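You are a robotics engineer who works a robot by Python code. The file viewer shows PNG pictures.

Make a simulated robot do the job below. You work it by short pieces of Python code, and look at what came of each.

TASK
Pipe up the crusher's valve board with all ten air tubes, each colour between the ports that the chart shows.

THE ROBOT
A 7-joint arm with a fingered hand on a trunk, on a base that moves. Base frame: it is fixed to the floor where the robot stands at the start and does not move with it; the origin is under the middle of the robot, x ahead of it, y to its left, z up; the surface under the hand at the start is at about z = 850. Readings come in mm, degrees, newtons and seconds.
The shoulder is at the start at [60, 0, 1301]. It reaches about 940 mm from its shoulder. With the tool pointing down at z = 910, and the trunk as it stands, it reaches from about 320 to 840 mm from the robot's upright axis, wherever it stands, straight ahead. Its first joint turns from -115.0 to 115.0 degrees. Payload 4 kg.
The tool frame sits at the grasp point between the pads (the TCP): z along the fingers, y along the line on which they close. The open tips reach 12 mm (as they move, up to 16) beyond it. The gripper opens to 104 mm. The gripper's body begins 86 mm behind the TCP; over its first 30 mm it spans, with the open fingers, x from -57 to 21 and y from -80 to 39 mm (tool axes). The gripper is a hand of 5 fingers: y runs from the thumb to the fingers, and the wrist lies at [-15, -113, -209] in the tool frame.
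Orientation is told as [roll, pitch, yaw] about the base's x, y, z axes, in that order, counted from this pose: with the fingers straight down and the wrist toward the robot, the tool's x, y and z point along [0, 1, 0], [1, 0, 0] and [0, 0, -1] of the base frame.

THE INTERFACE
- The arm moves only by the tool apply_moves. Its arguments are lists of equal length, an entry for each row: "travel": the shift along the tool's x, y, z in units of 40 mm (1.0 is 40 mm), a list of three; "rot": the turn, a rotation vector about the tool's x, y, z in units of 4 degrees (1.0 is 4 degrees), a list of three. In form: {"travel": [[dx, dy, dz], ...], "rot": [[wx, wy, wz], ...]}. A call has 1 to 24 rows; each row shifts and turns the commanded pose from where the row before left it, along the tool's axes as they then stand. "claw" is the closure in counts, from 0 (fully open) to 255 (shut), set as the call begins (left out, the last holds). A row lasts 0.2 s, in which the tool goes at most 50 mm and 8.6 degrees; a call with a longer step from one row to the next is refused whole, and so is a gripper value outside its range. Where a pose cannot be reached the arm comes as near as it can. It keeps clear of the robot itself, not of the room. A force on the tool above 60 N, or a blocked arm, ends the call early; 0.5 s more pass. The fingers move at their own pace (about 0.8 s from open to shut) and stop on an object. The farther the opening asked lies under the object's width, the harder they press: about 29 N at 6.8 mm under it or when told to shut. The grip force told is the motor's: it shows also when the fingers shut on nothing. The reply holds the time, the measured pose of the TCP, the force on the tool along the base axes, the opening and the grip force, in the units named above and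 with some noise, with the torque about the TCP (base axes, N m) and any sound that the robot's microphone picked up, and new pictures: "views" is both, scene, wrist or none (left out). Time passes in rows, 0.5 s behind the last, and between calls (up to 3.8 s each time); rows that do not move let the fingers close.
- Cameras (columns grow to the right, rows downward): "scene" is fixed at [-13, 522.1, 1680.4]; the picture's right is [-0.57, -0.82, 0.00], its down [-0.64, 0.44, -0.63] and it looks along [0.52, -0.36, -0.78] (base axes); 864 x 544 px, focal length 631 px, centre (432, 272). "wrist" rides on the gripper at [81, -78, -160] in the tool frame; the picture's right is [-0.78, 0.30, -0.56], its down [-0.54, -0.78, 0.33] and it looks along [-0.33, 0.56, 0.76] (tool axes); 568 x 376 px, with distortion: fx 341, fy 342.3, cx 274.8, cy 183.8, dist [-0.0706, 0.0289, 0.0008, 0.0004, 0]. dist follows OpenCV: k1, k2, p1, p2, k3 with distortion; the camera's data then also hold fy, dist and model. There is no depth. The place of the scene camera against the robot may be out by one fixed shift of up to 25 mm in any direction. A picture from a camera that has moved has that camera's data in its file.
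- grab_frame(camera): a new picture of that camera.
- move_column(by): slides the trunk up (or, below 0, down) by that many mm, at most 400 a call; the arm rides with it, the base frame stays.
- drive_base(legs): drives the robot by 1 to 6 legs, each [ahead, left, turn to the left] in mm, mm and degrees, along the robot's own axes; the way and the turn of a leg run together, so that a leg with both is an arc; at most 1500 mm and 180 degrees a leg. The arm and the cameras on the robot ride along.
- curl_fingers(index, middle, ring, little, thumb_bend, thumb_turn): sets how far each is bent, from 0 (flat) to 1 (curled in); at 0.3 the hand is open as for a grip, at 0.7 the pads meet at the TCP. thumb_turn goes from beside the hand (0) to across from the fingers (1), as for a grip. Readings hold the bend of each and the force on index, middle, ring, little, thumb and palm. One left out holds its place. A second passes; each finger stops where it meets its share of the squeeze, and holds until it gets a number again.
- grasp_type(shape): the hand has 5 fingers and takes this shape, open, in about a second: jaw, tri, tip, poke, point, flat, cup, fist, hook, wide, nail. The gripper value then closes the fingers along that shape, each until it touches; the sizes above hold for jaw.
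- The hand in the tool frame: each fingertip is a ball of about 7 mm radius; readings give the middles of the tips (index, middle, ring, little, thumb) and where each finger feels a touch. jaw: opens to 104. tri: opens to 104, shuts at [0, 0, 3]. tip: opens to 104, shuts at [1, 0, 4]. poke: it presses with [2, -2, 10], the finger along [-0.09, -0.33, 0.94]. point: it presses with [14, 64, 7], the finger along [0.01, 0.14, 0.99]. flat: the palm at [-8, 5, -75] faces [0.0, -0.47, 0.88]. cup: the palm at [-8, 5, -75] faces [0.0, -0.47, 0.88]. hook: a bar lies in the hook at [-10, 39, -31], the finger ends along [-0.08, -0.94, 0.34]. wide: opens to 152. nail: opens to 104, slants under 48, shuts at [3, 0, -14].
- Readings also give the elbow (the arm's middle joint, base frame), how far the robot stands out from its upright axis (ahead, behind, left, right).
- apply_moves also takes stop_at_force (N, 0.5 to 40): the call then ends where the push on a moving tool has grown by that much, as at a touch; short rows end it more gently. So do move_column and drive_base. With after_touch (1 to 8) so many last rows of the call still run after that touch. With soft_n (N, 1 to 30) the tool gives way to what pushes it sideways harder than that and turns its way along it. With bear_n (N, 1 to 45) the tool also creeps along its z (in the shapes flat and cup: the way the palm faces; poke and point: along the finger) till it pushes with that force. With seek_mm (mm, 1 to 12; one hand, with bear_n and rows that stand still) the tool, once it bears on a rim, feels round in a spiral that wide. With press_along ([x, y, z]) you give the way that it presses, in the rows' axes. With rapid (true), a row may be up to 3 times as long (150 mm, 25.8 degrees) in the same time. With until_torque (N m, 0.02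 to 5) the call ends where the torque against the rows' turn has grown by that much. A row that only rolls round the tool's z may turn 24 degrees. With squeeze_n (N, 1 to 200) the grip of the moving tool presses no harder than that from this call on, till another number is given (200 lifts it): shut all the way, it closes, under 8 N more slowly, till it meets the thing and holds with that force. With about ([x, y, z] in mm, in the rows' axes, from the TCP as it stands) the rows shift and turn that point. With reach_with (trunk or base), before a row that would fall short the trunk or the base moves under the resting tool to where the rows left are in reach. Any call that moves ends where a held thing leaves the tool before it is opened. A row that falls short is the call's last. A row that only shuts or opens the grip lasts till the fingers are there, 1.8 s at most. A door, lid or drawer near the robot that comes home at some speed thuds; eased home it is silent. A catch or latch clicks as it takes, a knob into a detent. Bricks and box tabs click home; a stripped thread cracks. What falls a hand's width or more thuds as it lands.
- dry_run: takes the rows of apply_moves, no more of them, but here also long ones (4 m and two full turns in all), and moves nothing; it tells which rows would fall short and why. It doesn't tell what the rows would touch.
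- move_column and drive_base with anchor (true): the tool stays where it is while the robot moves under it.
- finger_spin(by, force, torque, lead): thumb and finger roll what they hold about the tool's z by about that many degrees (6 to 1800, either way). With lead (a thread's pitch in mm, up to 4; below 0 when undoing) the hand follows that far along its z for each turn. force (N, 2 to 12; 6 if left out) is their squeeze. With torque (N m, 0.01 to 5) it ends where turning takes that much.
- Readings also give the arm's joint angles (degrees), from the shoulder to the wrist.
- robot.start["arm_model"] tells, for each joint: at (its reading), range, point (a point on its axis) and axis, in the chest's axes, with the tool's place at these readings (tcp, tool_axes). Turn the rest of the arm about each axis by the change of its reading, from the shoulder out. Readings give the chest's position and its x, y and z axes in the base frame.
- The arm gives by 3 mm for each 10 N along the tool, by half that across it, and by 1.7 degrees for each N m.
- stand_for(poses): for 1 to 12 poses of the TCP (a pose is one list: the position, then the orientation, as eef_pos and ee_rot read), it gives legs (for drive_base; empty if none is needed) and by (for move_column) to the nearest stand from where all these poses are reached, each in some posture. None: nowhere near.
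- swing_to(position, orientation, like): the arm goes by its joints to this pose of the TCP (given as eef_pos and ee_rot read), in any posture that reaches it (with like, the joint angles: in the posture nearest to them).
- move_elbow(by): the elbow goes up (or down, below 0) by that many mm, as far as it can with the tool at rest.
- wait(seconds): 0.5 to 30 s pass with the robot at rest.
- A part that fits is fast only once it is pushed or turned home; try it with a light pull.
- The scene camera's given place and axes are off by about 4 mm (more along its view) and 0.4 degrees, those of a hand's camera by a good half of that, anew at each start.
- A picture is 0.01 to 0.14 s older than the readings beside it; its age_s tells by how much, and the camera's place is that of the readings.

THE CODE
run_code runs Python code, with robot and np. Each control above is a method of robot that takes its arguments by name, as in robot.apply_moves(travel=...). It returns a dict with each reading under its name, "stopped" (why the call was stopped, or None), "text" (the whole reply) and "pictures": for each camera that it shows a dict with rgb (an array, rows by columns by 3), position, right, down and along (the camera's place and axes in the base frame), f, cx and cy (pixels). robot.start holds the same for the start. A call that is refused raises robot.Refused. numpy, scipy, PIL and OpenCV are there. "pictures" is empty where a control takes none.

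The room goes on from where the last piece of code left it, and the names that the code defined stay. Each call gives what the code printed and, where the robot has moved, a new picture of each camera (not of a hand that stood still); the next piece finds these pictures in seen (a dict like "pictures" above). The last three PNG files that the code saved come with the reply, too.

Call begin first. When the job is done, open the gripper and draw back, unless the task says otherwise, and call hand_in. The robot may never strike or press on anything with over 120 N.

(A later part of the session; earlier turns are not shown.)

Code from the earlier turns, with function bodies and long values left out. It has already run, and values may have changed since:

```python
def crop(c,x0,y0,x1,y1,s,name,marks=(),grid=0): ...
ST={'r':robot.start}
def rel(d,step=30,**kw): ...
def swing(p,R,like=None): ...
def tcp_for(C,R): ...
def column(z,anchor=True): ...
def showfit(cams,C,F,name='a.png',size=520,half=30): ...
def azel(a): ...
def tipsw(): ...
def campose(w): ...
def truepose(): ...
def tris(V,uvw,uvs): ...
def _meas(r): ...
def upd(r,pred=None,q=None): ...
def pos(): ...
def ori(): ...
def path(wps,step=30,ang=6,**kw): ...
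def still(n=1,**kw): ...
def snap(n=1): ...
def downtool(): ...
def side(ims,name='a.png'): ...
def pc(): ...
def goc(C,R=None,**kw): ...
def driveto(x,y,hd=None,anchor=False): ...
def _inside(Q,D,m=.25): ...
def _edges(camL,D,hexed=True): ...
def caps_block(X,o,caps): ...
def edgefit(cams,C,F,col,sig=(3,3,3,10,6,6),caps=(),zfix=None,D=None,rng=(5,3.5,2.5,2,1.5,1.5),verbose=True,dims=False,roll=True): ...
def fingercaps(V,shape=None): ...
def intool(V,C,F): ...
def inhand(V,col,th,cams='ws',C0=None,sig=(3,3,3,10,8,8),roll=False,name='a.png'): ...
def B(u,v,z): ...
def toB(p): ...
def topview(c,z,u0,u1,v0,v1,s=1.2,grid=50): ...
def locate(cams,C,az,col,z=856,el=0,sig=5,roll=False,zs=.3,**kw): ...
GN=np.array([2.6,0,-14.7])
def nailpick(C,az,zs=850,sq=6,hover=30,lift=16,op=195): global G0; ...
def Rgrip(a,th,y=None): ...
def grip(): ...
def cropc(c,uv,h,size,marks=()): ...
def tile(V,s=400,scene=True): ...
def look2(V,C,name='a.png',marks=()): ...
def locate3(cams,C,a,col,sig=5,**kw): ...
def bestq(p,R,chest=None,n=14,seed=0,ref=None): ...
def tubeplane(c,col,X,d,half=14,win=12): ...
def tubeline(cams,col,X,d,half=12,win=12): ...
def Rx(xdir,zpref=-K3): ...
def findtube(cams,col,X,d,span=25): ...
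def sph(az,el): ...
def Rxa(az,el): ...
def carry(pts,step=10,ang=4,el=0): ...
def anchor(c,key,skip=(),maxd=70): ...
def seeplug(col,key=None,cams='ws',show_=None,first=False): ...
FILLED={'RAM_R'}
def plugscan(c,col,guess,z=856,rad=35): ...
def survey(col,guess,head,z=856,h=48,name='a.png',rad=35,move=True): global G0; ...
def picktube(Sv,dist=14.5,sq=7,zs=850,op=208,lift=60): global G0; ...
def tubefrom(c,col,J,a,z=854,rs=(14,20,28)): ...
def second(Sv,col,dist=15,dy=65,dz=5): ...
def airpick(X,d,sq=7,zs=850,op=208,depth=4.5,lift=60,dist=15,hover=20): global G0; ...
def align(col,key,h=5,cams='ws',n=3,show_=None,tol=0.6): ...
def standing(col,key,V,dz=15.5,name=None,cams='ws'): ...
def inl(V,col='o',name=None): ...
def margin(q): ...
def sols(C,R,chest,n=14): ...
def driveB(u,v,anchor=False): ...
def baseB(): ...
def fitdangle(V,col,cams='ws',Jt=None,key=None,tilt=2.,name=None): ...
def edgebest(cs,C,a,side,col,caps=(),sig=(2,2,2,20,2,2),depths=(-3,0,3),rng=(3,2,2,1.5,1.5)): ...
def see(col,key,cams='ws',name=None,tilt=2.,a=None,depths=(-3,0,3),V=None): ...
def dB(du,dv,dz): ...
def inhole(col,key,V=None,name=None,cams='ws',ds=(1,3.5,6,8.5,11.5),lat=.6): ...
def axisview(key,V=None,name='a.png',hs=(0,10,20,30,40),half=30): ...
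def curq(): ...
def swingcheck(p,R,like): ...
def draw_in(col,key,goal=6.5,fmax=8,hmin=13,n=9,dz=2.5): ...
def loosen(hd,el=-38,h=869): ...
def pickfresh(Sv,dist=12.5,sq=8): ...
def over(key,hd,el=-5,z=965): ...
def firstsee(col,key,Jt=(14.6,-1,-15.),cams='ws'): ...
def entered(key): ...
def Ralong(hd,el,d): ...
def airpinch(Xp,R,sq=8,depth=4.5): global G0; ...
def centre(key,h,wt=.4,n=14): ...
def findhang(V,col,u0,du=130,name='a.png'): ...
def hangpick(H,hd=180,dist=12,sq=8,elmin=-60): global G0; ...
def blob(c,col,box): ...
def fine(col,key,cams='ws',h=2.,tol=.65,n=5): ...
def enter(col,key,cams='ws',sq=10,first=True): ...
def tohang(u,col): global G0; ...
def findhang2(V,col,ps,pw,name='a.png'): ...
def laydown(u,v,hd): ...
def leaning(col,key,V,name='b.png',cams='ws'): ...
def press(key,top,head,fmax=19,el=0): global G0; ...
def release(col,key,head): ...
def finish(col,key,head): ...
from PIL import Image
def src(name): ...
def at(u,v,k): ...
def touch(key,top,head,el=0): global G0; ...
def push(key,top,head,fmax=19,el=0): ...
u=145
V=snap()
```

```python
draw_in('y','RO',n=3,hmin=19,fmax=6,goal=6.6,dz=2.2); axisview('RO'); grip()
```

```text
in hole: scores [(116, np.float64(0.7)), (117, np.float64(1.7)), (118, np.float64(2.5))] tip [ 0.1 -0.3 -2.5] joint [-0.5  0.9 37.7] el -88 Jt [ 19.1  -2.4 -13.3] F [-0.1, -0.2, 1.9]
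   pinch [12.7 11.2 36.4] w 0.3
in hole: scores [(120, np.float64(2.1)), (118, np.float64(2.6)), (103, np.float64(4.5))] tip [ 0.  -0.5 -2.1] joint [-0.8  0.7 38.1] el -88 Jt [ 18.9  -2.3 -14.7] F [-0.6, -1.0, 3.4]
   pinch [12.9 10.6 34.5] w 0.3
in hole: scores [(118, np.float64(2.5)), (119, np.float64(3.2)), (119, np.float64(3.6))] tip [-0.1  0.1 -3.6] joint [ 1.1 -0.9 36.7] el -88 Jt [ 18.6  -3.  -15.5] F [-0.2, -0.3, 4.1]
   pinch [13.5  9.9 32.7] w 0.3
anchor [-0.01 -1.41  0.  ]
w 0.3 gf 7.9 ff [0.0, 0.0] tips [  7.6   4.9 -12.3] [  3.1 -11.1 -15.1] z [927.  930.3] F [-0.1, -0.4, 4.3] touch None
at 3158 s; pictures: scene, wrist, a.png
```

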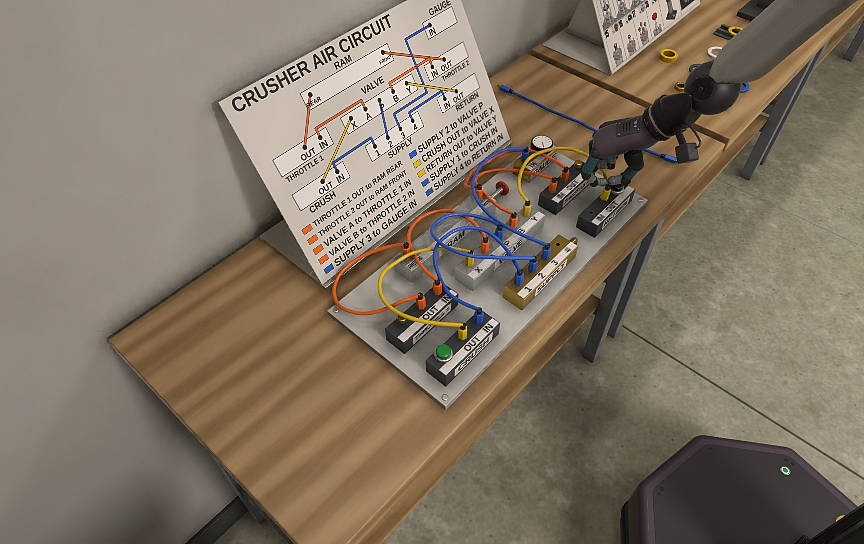

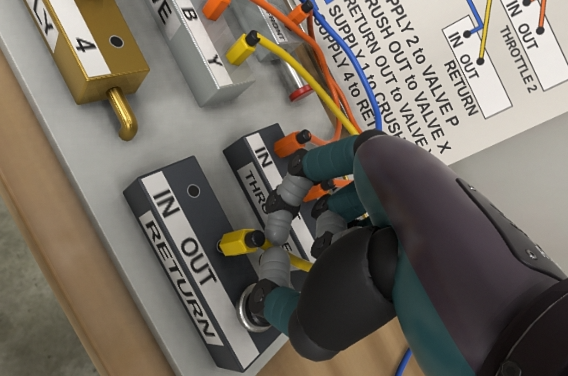

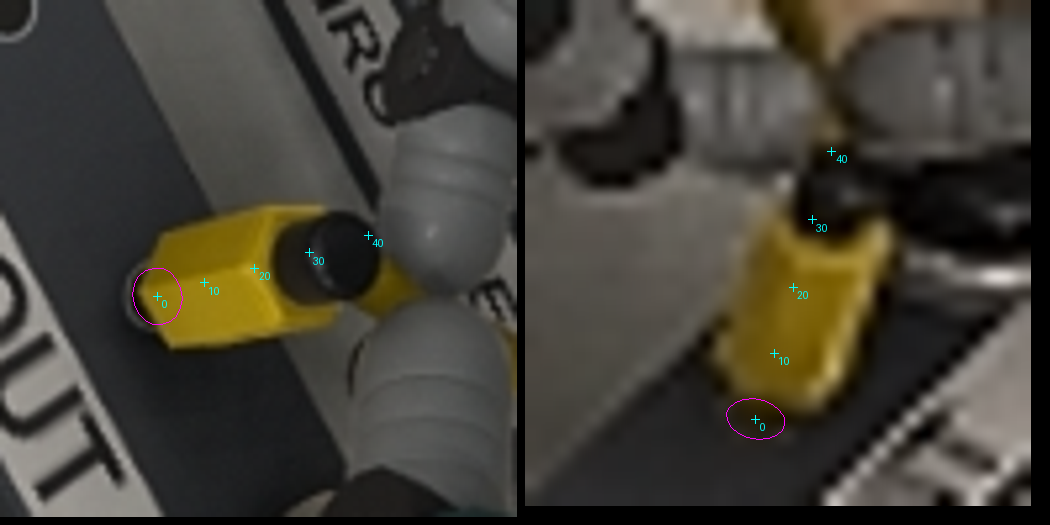

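```python
draw_in('y','RO',n=8,hmin=19,fmax=7.5,goal=6.6,dz=2.2); axisview('RO'); grip()
```

```text
in hole: scores [(120, np.float64(3.4)), (120, np.float64(3.7)), (119, np.float64(4.1))] tip [-0.2  0.2 -3.7] joint [ 0.1 -0.8 36.6] el -88 Jt [ 18.2  -3.  -17.8] F [-0.7, -0.7, 3.7]
   pinch [12.6 10.5 30.9] w 0.3
in hole: scores [(120, np.float64(3.2)), (121, np.float64(3.5)), (106, np.float64(4.6))] tip [-0.  -0.3 -3.5] joint [ 1.  -0.  36.8] el -88 Jt [ 17.7  -3.4 -19.5] F [-0.4, 0.0, 4.2]
   pinch [12.6 11.1 28.8] w 0.3
in hole: scores [(118, np.float64(4.0)), (116, np.float64(4.4)), (112, np.float64(4.7))] tip [-0.3 -0.7 -4. ] joint [-0.2  0.8 36.3] el -88 Jt [ 17.5  -3.2 -21.6] F [0.7, 0.5, 4.4]
   pinch [11.8 11.1 26.6] w 0.3
in hole: scores [(119, np.float64(4.4)), (119, np.float64(4.7)), (105, np.float64(5.6))] tip [-0.3 -0.5 -4.7] joint [ 0.3  1.2 35.6] el -87 Jt [ 17.9  -3.1 -22.2] F [-0.1, 0.5, 6.8]
   pinch [12.2 10.7 25. ] w 0.3
in hole: scores [(122, np.float64(5.2)), (121, np.float64(5.4)), (119, np.float64(5.9))] tip [-0.2 -0.6 -5.2] joint [ 0.5  0.4 35.1] el -88 Jt [ 16.7  -3.2 -23.5] F [0.0, 0.1, 6.8]
   pinch [11.9  9.9 23. ] w 0.3
in hole: scores [(123, np.float64(5.2)), (123, np.float64(5.5)), (110, np.float64(6.5))] tip [-0.1 -0.8 -5.5] joint [-0.3  1.1 34.7] el -87 Jt [ 17.3  -2.2 -23.4] F [-0.1, 0.3, 8.2]
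   pinch [11.7  9.8 21.4] w 0.2
anchor [ 0.21 -1.45  0.  ]
w 0.2 gf 8.4 ff [0.8, 0.0] tips [  7.6   4.9 -12.3] [  3.9 -10.2 -15.3] z [915.8 919.1] F [0.8, -0.8, 8.6] touch [[12.1, 2.3, -12.9]]
at 3166 s; pictures: scene, wrist, a.png
```

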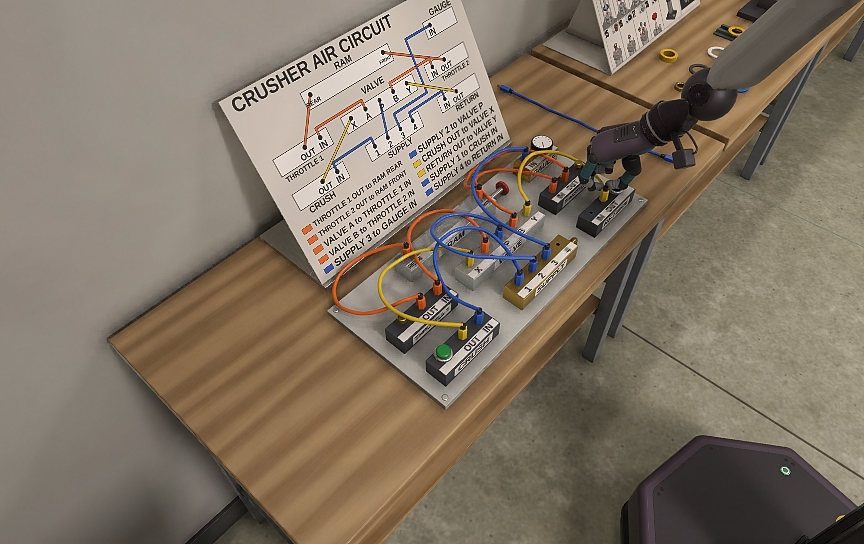

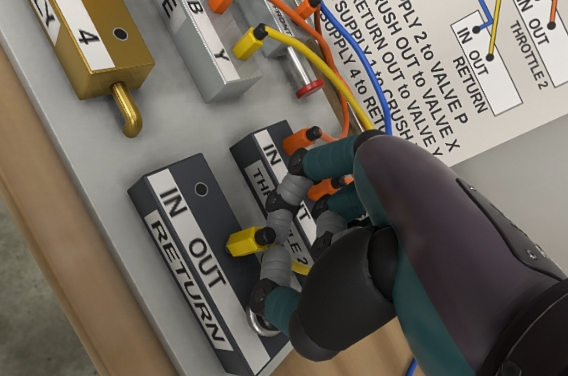

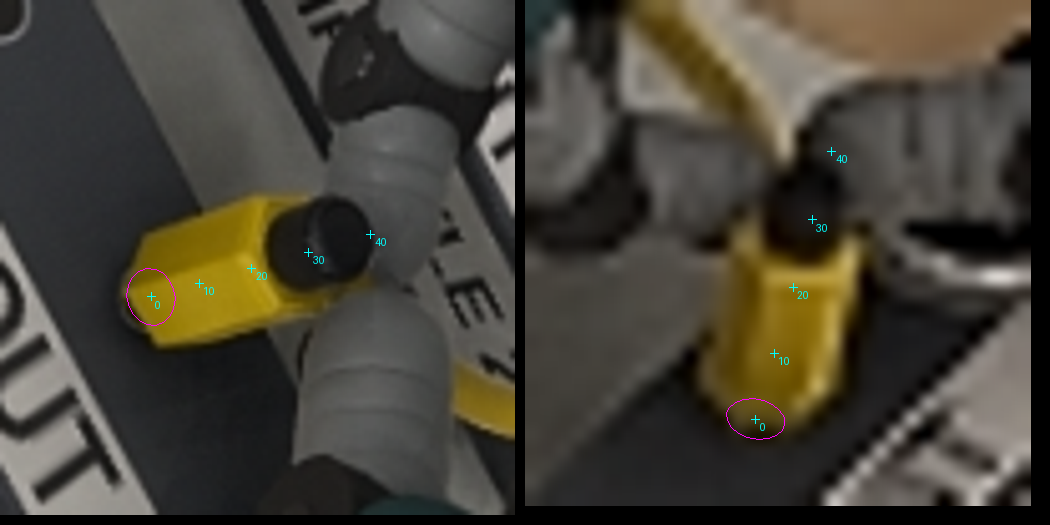

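```python
ok,J=release('y','RO',134); print(ok,toB(J))
Image.open('a.png').save('b.png')
if ok:
    top=J; f,dz=touch('RO',top,134); print(dz)
```

```text
lean: score 123 tip [-0.2 -0.6 -4.9] top [-0.1  1.  35.4] el -88
True [189.45 -80.76 928.36]
STOPPED: stopped in row 11: the force on the tool changed by as much as was asked; the commanded pose now lies on the r
touch dF [0.1 0.6 2.8] pinch [-0.9  0.9 40.8] top z 35.4
w 0.0 gf 7.7 ff [0.1, 0.1] tips [  4.5   3.  -13.6] [  2.5  -6.9 -14.4] z [933.4 934.2] F [0.0, 0.5, 2.5] touch None
anchor [ 0.07 -0.06  0.  ]
5.411409658722732
at 3181 s; pictures: scene, wrist, b.png, a.png
```

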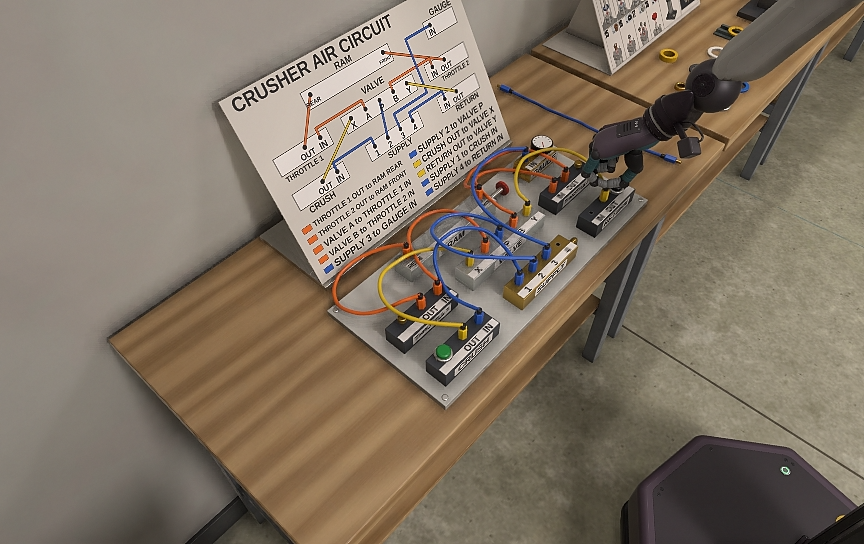

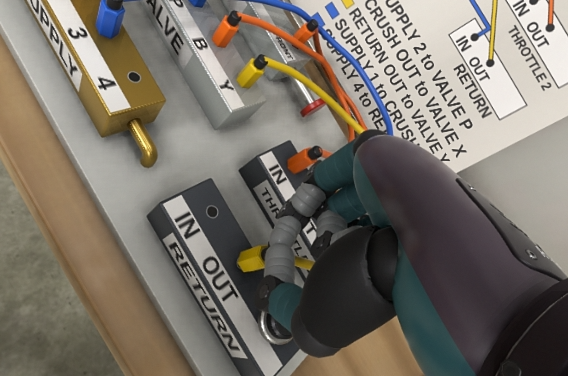

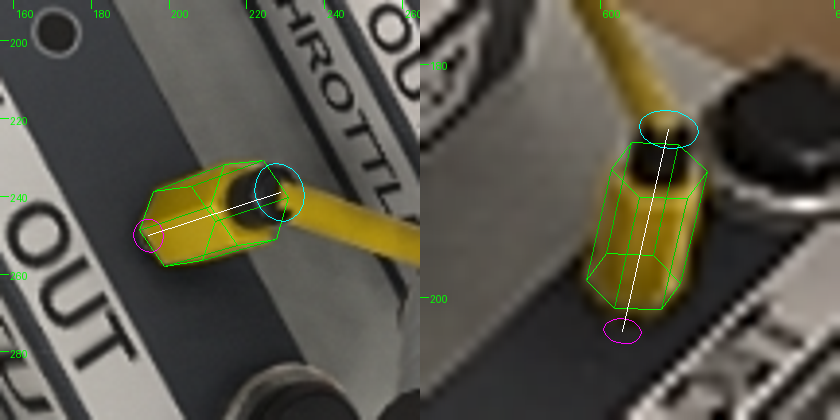

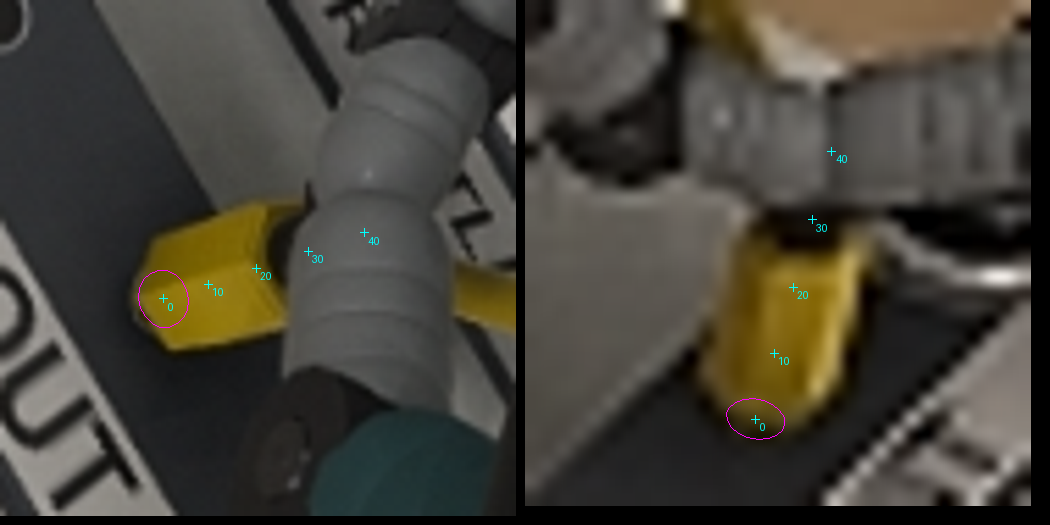

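```python
print(push('RO',top,134)); print(sorted(FILLED))
```

```text
NOTE: heard: snap
F [-1.4, -0.1, 12.3] z 34.92816285231254
SNAP
lean: score 128 tip [  0.1  -0.3 -10.5] top [ 0.5  0.1 29.8] el -89
True
['A', 'B', 'CI', 'CO', 'G', 'P', 'RAM_F', 'RAM_R', 'RO', 'S1', 'S2', 'S3', 'T1I', 'T1O', 'T2I', 'T2O', 'X', 'Y']
at 3187 s; pictures: scene, wrist, b.png
```

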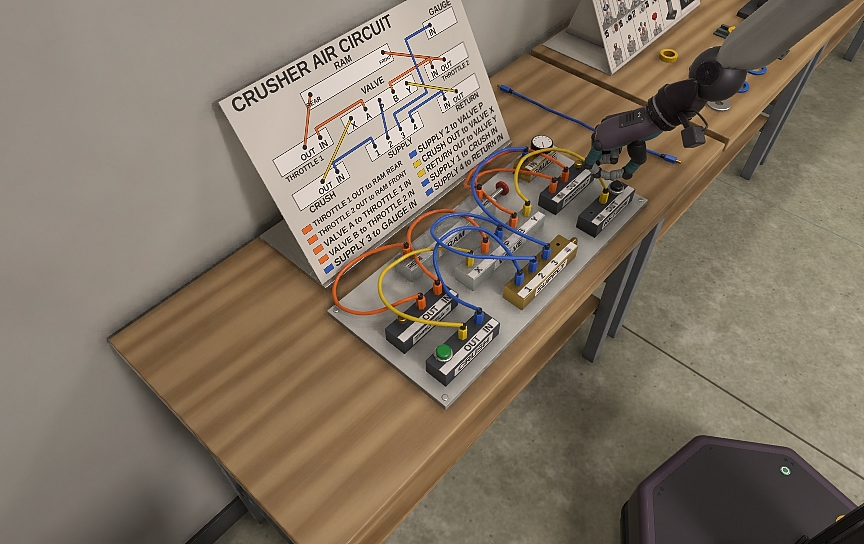

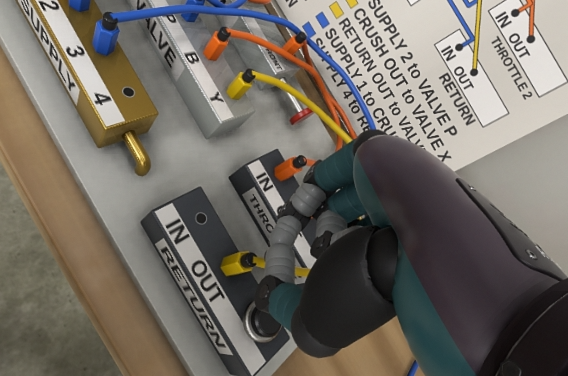

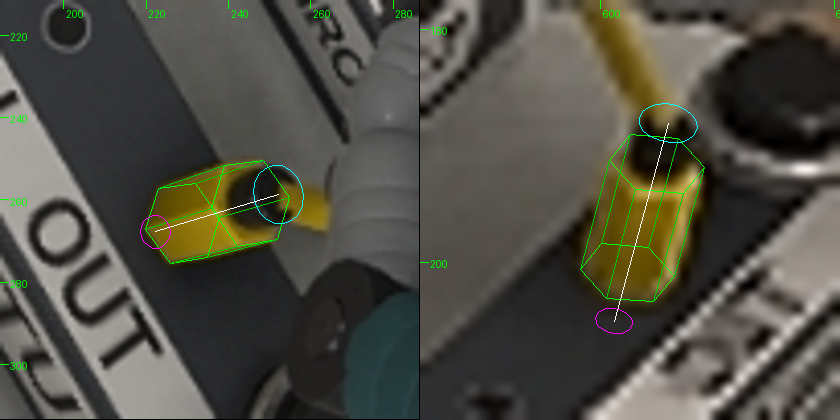

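```python
G0=GN.copy(); rel([0,0,55],step=15); still(1,claw=205,squeeze_n=200)
carry([(300,-110,1020,150,0)],step=20); driveB(370,-620,anchor=True)
R=Rxa(196,0); pT=tcp_for(B(410,-75,985),R); q1=swingcheck(pT,R,[21,77,37,75,-5,50,-112]); swing(pT,R,q1)
Sv=survey('b',B(418,-103,856),196,rad=20); print(ST['r']['joint angles'])
```

```text
base [ -15.3 -487.2    0.6] chest [-12.6, -486.7, 1321.2]
q1 [  26.   74.   38.   77.   -3.   50. -111.] err 0.0 min [ 305. -110.  985.  149.   -1.] max [ 410.  -75. 1023.  196.    1.]
score 89 plug [ 416.71 -100.04  855.98] az [202.5  -0.3] joint [413.59 -81.81 856.09] tube heading 198 fold 4
[25.6, 85.5, 36.8, 68.0, -7.1, 49.7, -115.0]
at 3200 s; pictures: scene, wrist, a.png
```

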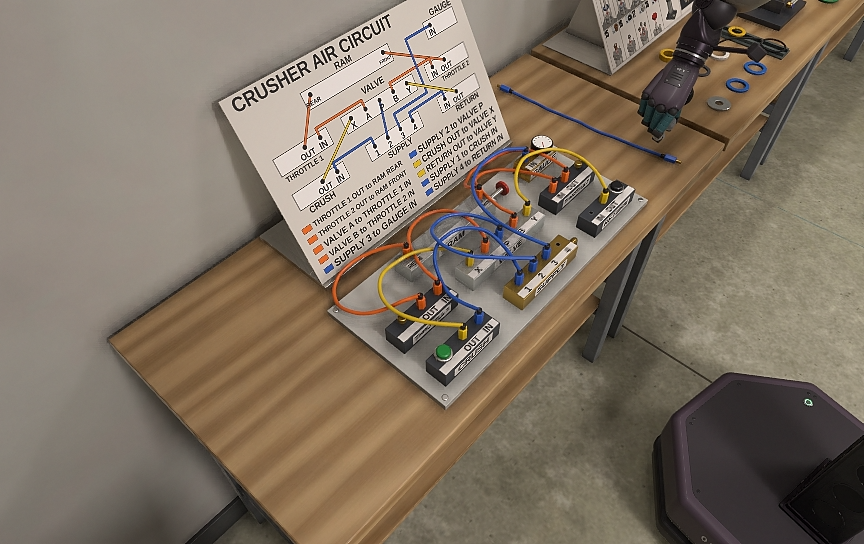

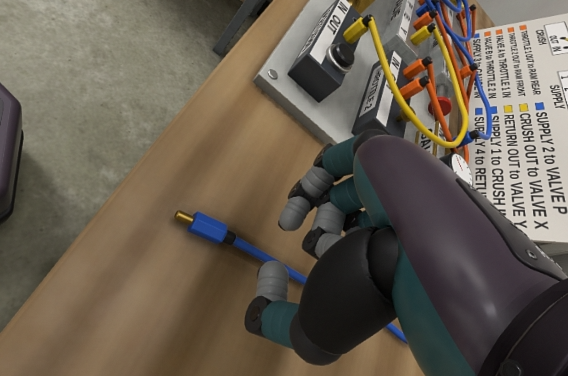

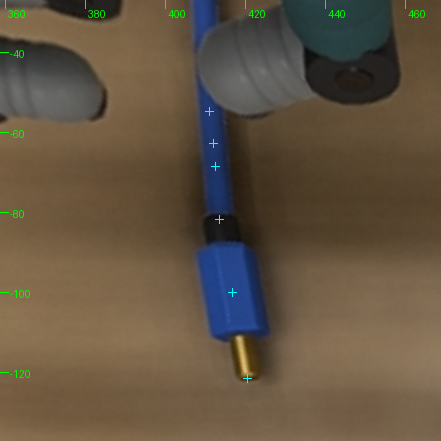

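```python
ST['col']='b'
picktube(Sv,dist=12.5,sq=9,lift=12); V0=snap(); loosen(Sv['hd'],el=-44,h=865); grip(); 
p=toB(pc()); carry([(p[0],p[1],925,Sv['hd'],-10)],step=8,ang=5); still(4); V=snap(); grip()
side([Image.fromarray(v['w']['rgb']).crop((160,150,350,310)).resize((665,560),Image.BICUBIC) for v in (V0,V)])
```

```text
STOPPED: stopped in row 7: the force on the tool changed by as much as was asked; the commanded pose now lies on the ro
w 19.1 gf 0.1 ff [2.7, 0.0] tips [  3.6  16.9 -13.8] [  2.7 -17.  -14.9] z [857.6 858.7] F [0.1, -0.4, 2.4] touch [[5.9, 12.6, -7.0]]
w 0.5 gf 8.9 ff [2.3, 0.1] tips [  5.3   6.6 -13.8] [  3.6 -11.1 -15.4] z [857.8 859.4] F [-1.2, -0.7, 2.2] touch [[7.8, 9.2, -7.0]]
w 0.1 gf 9.2 ff [0.0, 0.0] tips [  4.5   6.  -13.3] [  3.6 -11.1 -15.4] z [865.8 867.9] F [-0.5, -0.1, 0.0] touch None
w 0.1 gf 9.1 ff [0.0, 0.0] tips [  4.5   6.  -13.3] [  3.6 -11.1 -15.4] z [864.6 866.7] F [0.3, -0.2, 1.0] touch None
w 0.1 gf 8.9 ff [0.0, 0.0] tips [  4.5   6.  -13.3] [  3.6 -11.1 -15.4] z [909.9 911.9] F [-0.1, 0.4, 0.2] touch None
w 0.1 gf 9.1 ff [0.1, 0.1] tips [  4.5   6.  -13.3] [  3.6 -11.1 -15.4] z [927.7 930.1] F [0.0, 0.0, 0.5] touch None
at 3222 s; pictures: scene, wrist, a.png
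```

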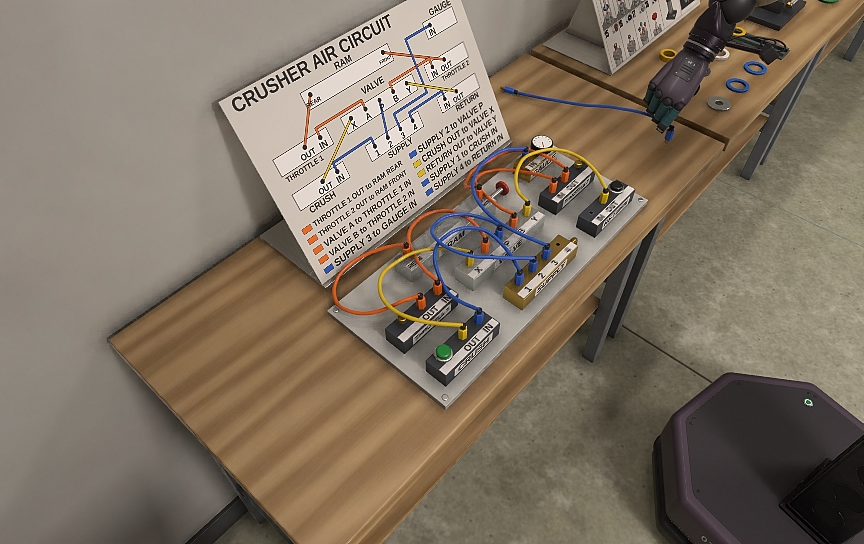

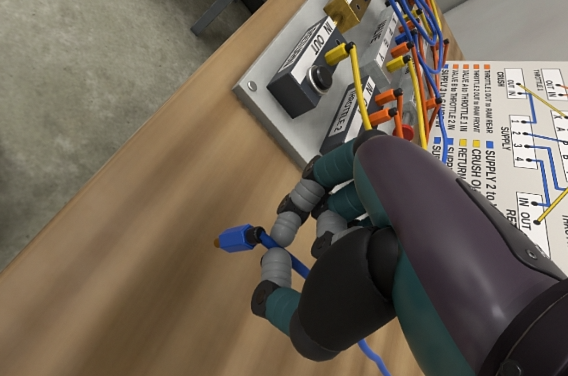

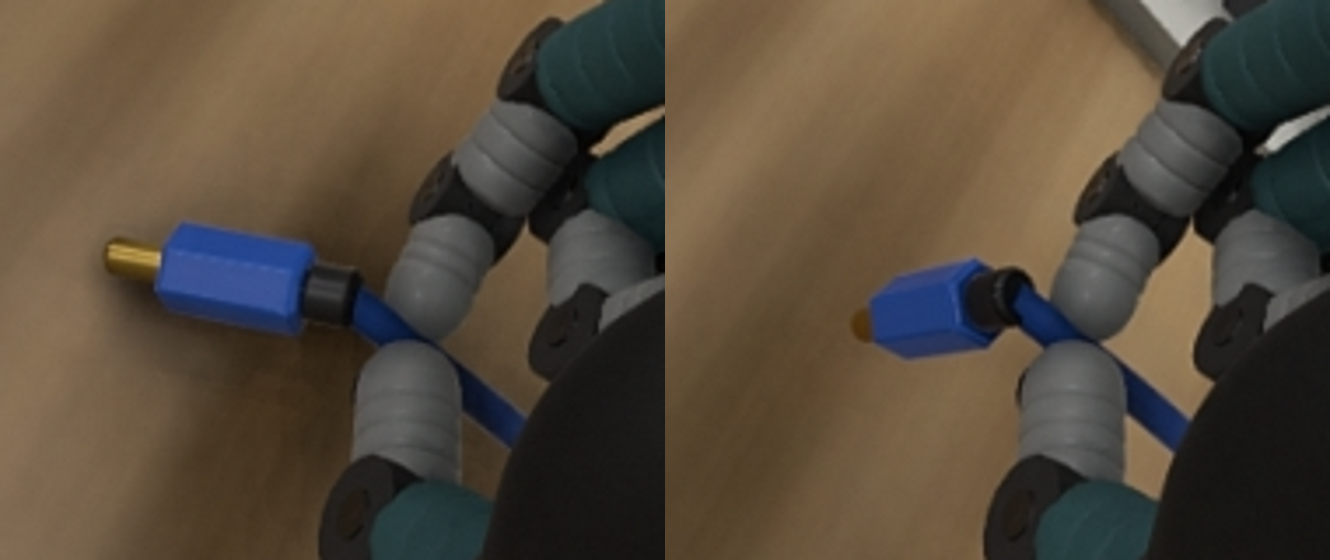

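```python
u=408
carry([(u,-105,1000,196,-10),(u,-150,1120,194,-10),(u,-190,1230,193,-10)],step=14); still(2)
driveB(355,-690,anchor=True)
carry([(u,-280,1210,180,-10)],step=14); still(3); grip(); V=snap(); Image.fromarray(V['s']['rgb']).save('b.png')
driveB(50,-690)
carry([(70,-280,1170,172,-10),(42,-275,1080,155,-5)],step=12)
driveB(60,-660,anchor=True)
carry([(42,-240,1015,148,-5),(50,-150,995,145,-5),over('S4',143)],step=9)
firstsee('b','S4')
```

```text
base [ -82.4 -488.9    0.8] chest [-79.2, -488.1, 1322.9]
w 0.0 gf 9.0 ff [0.0, 0.0] tips [  4.5   6.  -13.3] [  3.6 -11.1 -15.4] z [1212.  1214.2] F [0.1, -0.8, -1.1] touch None
base [-149.8 -197.6    0.8] chest [-150.0, -194.5, 1321.6]
base [-121.5 -190.1    0.6] chest [-119.3, -190.1, 1320.6]
anchor [0.5  0.53 0.  ]
score 115 Jt [ 15.98  -1.95 -18.33] az/el [308.9 -89.7] tip-port(uvz) [-0.71 -3.32 39.52] joint [-0.91 -3.42 79.82]
score 120 Jt [ 16.   -1.7 -17.9] az/el [ 23. -90.] tip [-1.1 -3.  39.1] joint [-1.1 -3.3 79.4] F [0.0, -0.5, -0.5] anch [0.5 0.5]
w 0.0 gf 8.9 ff [0.0, 0.1] tips [  5.3   5.4 -12.9] [  3.6 -11.1 -15.4] z [968.3 971. ] F [0.0, -0.5, -0.5] touch None
q [23.2, 69.2, 34.7, 95.6, 12.6, -1.1, -82.0]
at 3257 s; pictures: scene, wrist, b.png, a.png
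```

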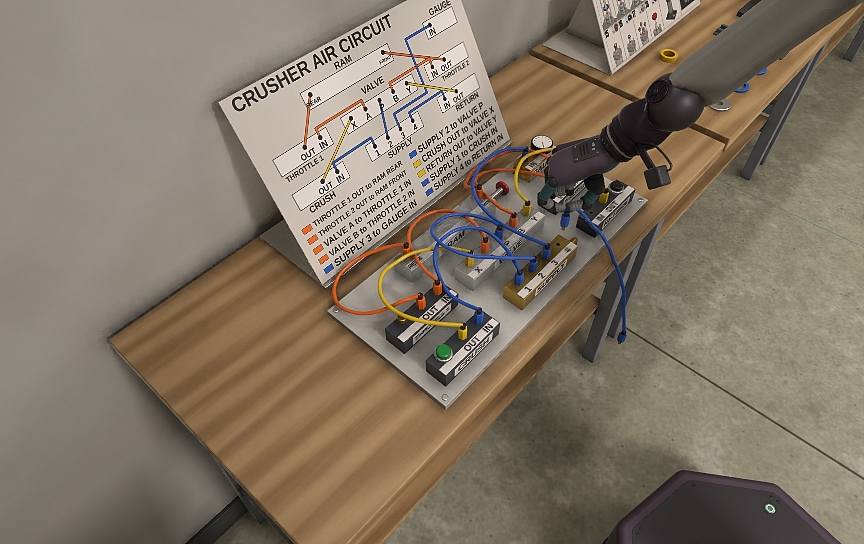

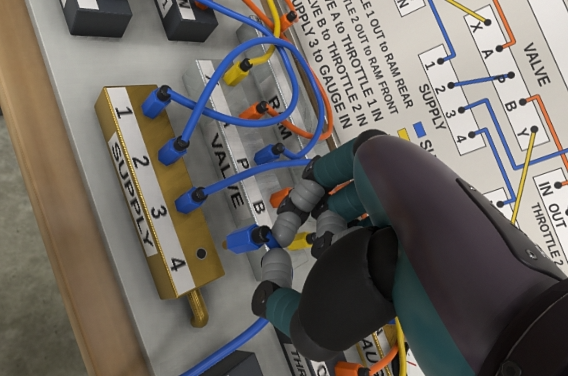

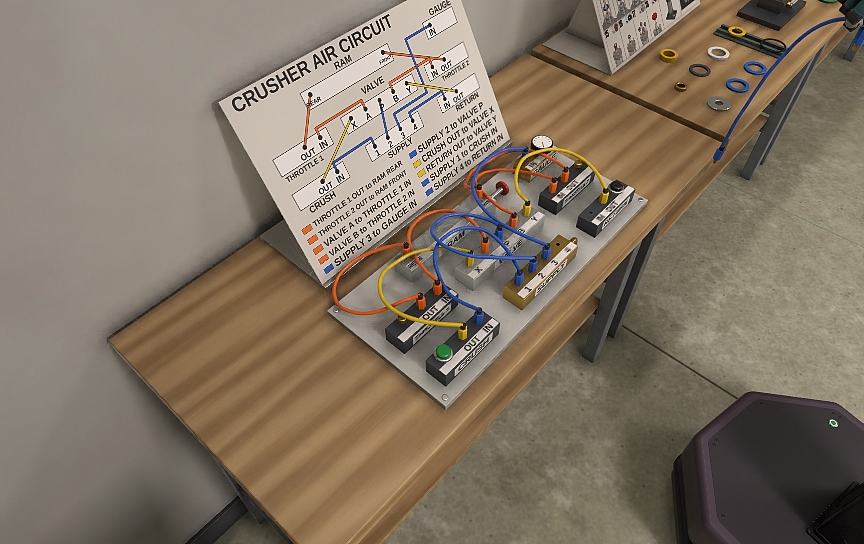

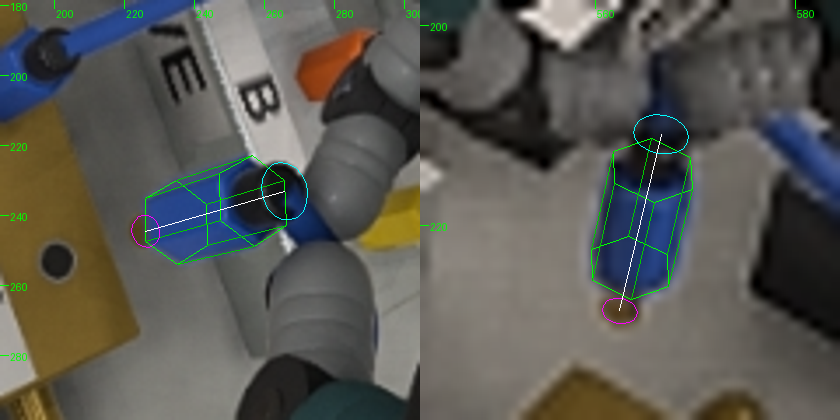

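```python
enter('b','S4',sq=10)
print(entered('S4'))
if entered('S4'): draw_in('b','S4',n=10,hmin=14,fmax=7.5,goal=6.6,dz=2.3)
V=snap(); inhole('b','S4',V,name='b.png',ds=(2,4,7,9)); grip(); axisview('S4',V);
```

```text
score 118 Jt [ 15.9  -1.3 -17.7] az/el [312. -90.] tip [-1.  -2.7 38.9] joint [-1.3 -2.8 79.2] F [-0.2, -0.1, -0.6] anch [0.5 0.5]
score 119 Jt [ 15.   -0.7 -17.7] az/el [359. -89.] tip [0.4 1.  4.1] joint [ 0.3  0.6 44.4] F [-0.6, 0.3, 0.8] anch [-0.7  0.6]
score 118 Jt [ 15.3   0.1 -16.6] az/el [262. -89.] tip [-0.1  0.5  0.8] joint [-0.6  0.7 41.1] F [-0.1, 0.5, -0.7] anch None
anchor None
in hole: scores [(124, np.float64(1.8)), (125, np.float64(2.0)), (125, np.float64(2.2))] tip [ 0.   0.4 -2. ] joint [ 0.   0.1 38.3] el -90 Jt [ 15.6  -0.5 -18.5] F [-0.1, -0.4, 1.1]
pinch [10.5  8.9 31.5]
True
in hole: scores [(126, np.float64(3.0)), (126, np.float64(3.2)), (125, np.float64(3.5))] tip [-0.2  0.  -3.2] joint [ 0.6  0.2 37.1] el -89 Jt [ 15.4  -0.5 -19.8] F [-0.1, -0.1, 2.4]
   pinch [10.9  8.9 29. ] w 0.5
in hole: scores [(123, np.float64(3.4)), (124, np.float64(3.6)), (124, np.float64(3.9))] tip [-0.3  0.3 -3.6] joint [-0.9  0.  36.7] el -89 Jt [ 15.3  -1.  -21.9] F [-0.4, -1.3, 3.2]
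   pinch [10.1  8.9 26.6] w 0.9
in hole: scores [(128, np.float64(3.4)), (128, np.float64(3.6)), (103, np.float64(5.8))] tip [ 0.7  0.3 -3.6] joint [ 1.4  1.  36.7] el -89 Jt [ 14.9  -1.1 -22.8] F [0.0, 0.6, 3.9]
   pinch [11.   9.2 24.6] w 1.0
in hole: scores [(122, np.float64(4.6)), (125, np.float64(4.9)), (126, np.float64(5.1))] tip [ 0.6  0.4 -5.1] joint [ 0.5  0.3 35.2] el -90 Jt [ 14.5  -1.1 -23.5] F [-0.1, -0.4, 5.4]
   pinch [10.   8.6 22.6] w 1.1
in hole: scores [(120, np.float64(5.6)), (124, np.float64(6.4)), (124, np.float64(6.7))] tip [ 0.6  0.6 -6.4] joint [ 1.2 -1.  33.9] el -88 Jt [ 14.4  -1.4 -24.2] F [-0.7, -0.3, 6.5]
   pinch [ 9.8  8.3 20.5] w 1.1
in hole: scores [(124, np.float64(5.0)), (121, np.float64(5.3)), (84, np.float64(11.3))] tip [ 0.3  0.5 -5. ] joint [-0.1  0.4 35.3] el -90 Jt [ 14.6  -1.8 -26. ] F [0.4, 0.0, 7.5]
   pinch [ 9.   9.3 18.8] w 1.5
in hole: scores [(118, np.float64(6.6)), (127, np.float64(7.3)), (127, np.float64(7.5))] tip [ 1.1  0.5 -7.3] joint [-0.7  0.3 33. ] el -87 Jt [ 14.3  -1.3 -26.3] F [-0.4, 0.3, 8.5]
   pinch [ 9.   9.  16.9] w 1.7
in hole: scores [(112, np.float64(5.7)), (118, np.float64(6.3)), (127, np.float64(7.3)), (127, np.float64(7.5))] tip [ 1.2  0.6 -7.5] joint [-0.7  0.4 32.8] el -87 Jt [ 14.2  -1.2 -26.1] F [-0.7, 0.3, 8.8]
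w 1.7 gf 9.5 ff [0.7, 0.0] tips [  3.8   5.7 -15.5] [  4.5 -10.5 -15.5] z [914.8 914.8] F [-0.7, 0.3, 8.8] touch [[9.6, 3.3, -14.7]]
anchor None
at 3284 s; pictures: scene, wrist, b.png, a.png
```

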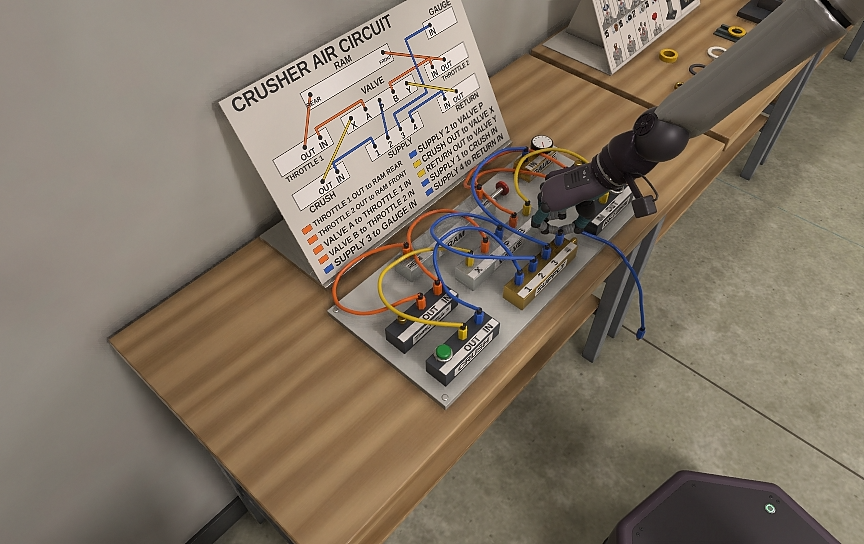

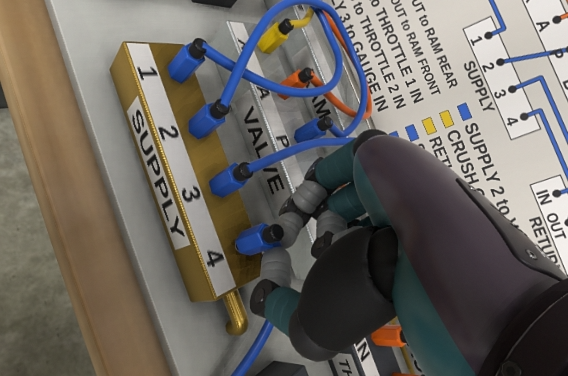

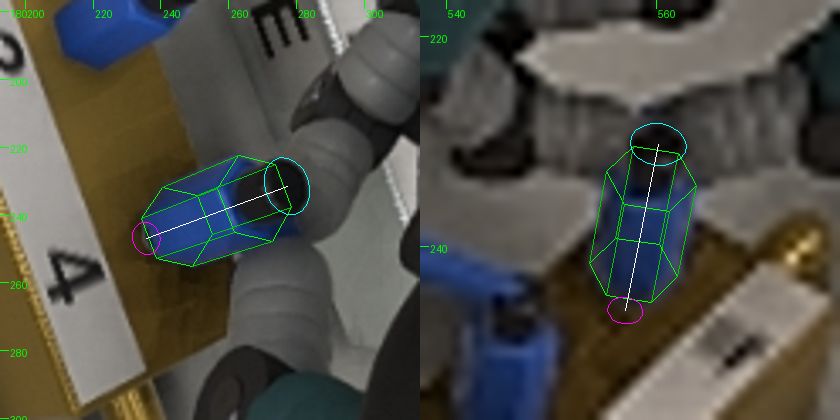

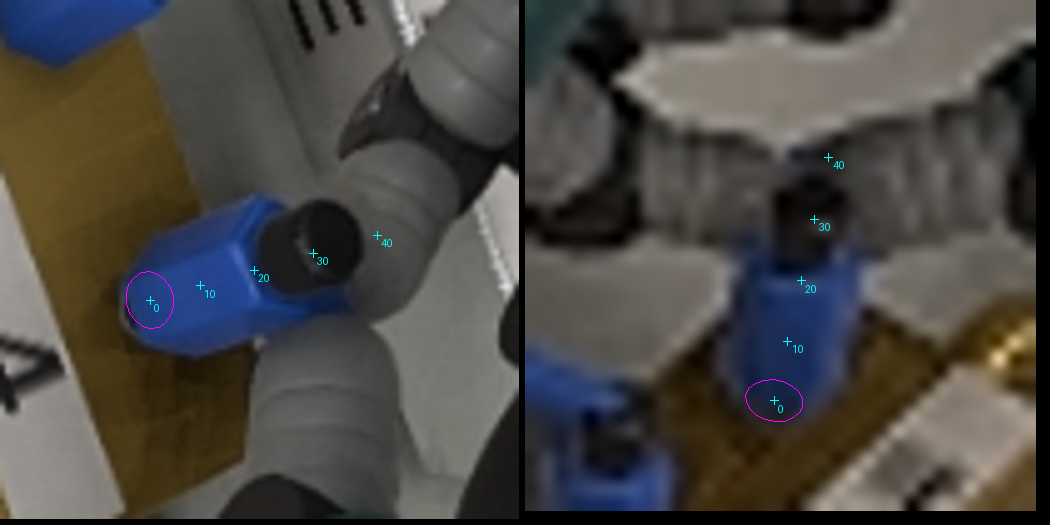

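```python
ok,J=release('b','S4',143); print(ok,toB(J))
Image.open('a.png').save('b.png')
if ok:
    top=J; f,dz=touch('S4',top,140); print(dz)
```

```text
lean: score 114 tip [ 0.8  0.6 -6.5] top [ 2.6  0.3 33.8] el -88
True [ 56.75 -81.65 926.81]
STOPPED: stopped in row 9: the force on the tool changed by as much as was asked; the commanded pose now lies on the ro
touch dF [-0.2  0.5 -1.2] pinch [ 3.2 -0.5 41.8] top z 33.8
w 0.0 gf 8.2 ff [0.0, 0.0] tips [  3.9   3.2 -14. ] [  1.6  -7.1 -15.1] z [934.2 935.3] F [-0.9, 0.3, -0.3] touch None
anchor None
7.951905941134669
at 3303 s; pictures: scene, wrist, b.png, a.png
```

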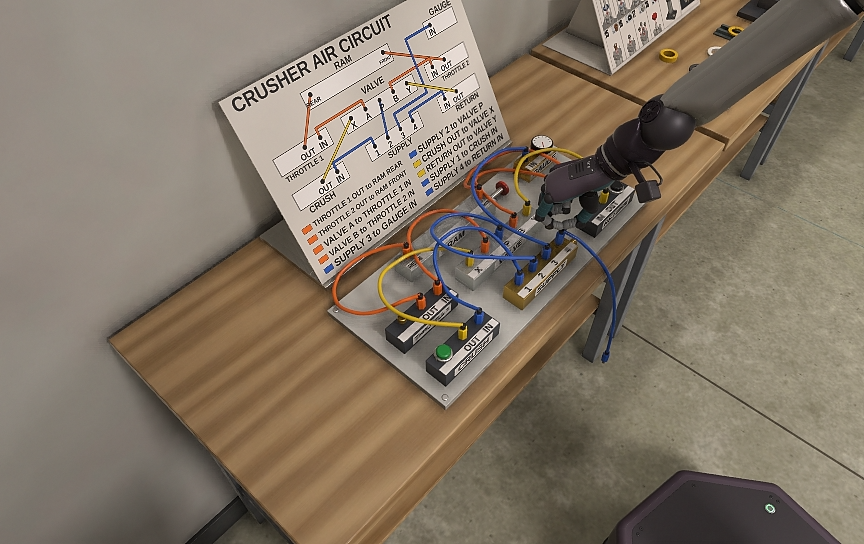

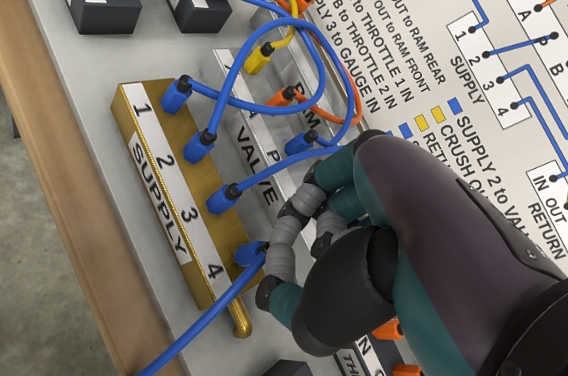

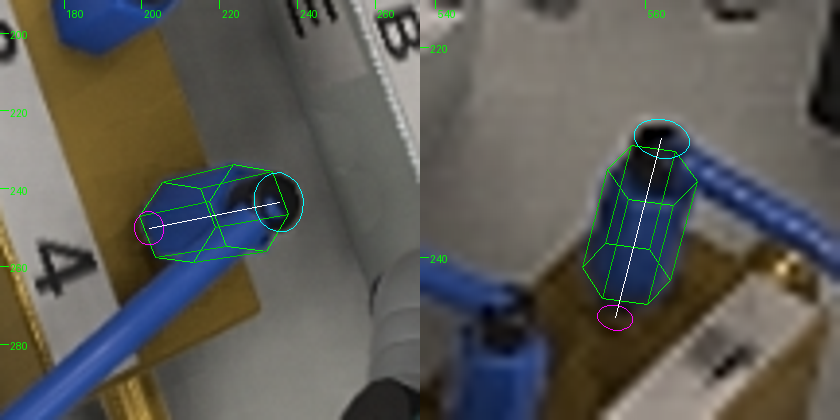

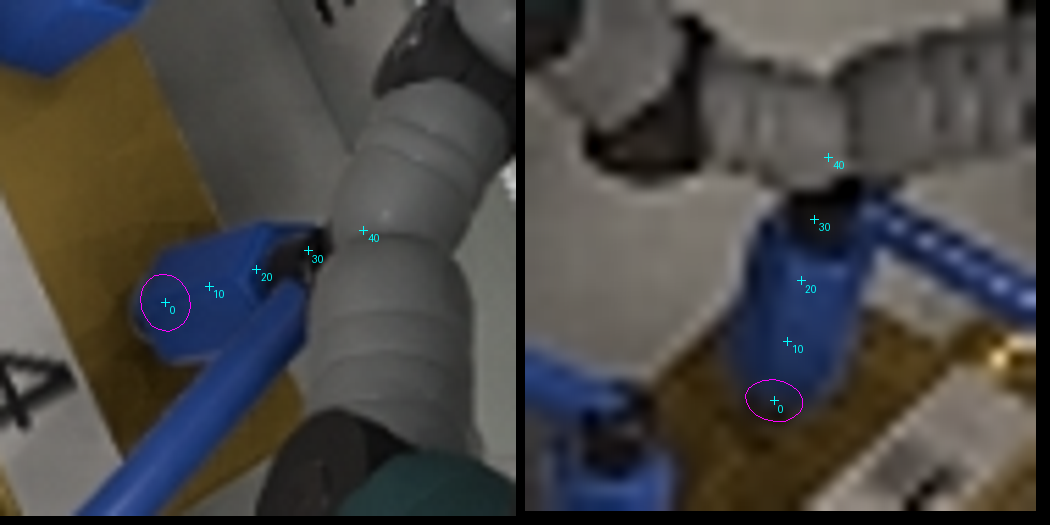

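```python
print(push('S4',top+dB(.4,-.5,0),140)); print(sorted(FILLED))
```

```text
upright F [-1.3, 0.4, 3.8] z 41.71855130875508
NOTE: heard: snap
F [0.7, -1.0, 16.0] z 35.08738613287653
SNAP
lean: score 109 tip [  0.9   0.3 -12.2] top [ 0.3 -0.1 28.1] el -89
True
['A', 'B', 'CI', 'CO', 'G', 'P', 'RAM_F', 'RAM_R', 'RO', 'S1', 'S2', 'S3', 'S4', 'T1I', 'T1O', 'T2I', 'T2O', 'X', 'Y']
at 3312 s; pictures: scene, wrist, b.png
```

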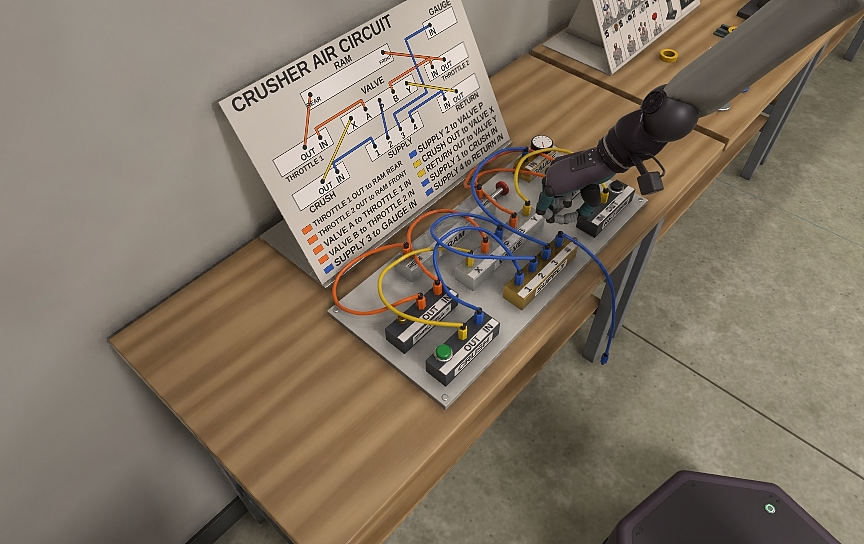

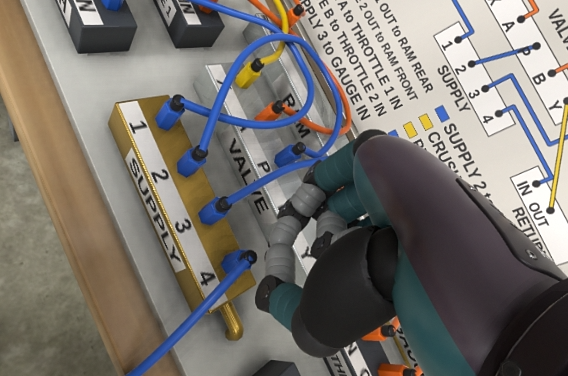

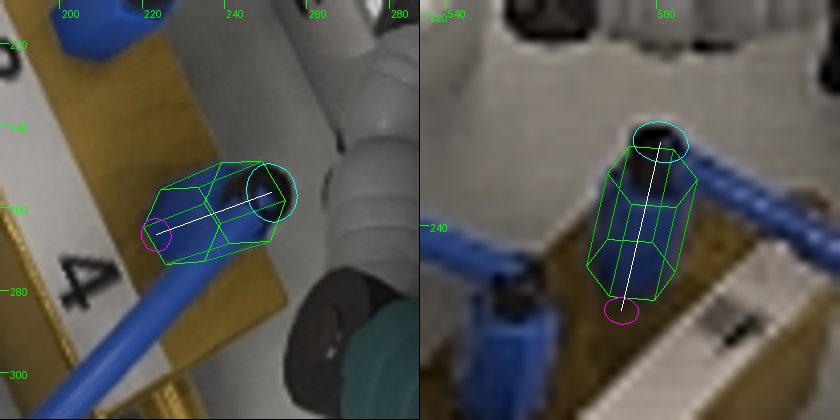

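```python
H=tohang(105,'b')
```

```text
q1 [ 36.  71.  51.  93. -18.  32. -95.] err 0.0 min [  52. -110. 1030.  139.  -10.] max [  74.  -99. 1032.  185.   -0.]
base [-167.4 -170.9    0.7] chest [-164.4, -174.1, 1322.1]
t 3323.6 p [326.0, -117.3, 919.2] rpy [-14.7, 0.0, 109.7] F [-0.2, 0.2, 0.1] T [0.02, 0.0, 0.0] w 19.8 gf 0.0 ff [0.0, 0.1, 0.1, 0.1, 0.1, 0.0] q [50.0, 68.4, 56.6, 101.4, -20.8, 39.8, -110.9]
tube at [ 109.74 -203.81  646.22] az/el [210.1 -86.1] n [9, 7] res [0. 0.] sv [1.06 0.94]
hang: blob 0.26 score 89 joint [ 110.4 -205.3  624.3]
at 3324 s; pictures: scene, wrist, a.png
```

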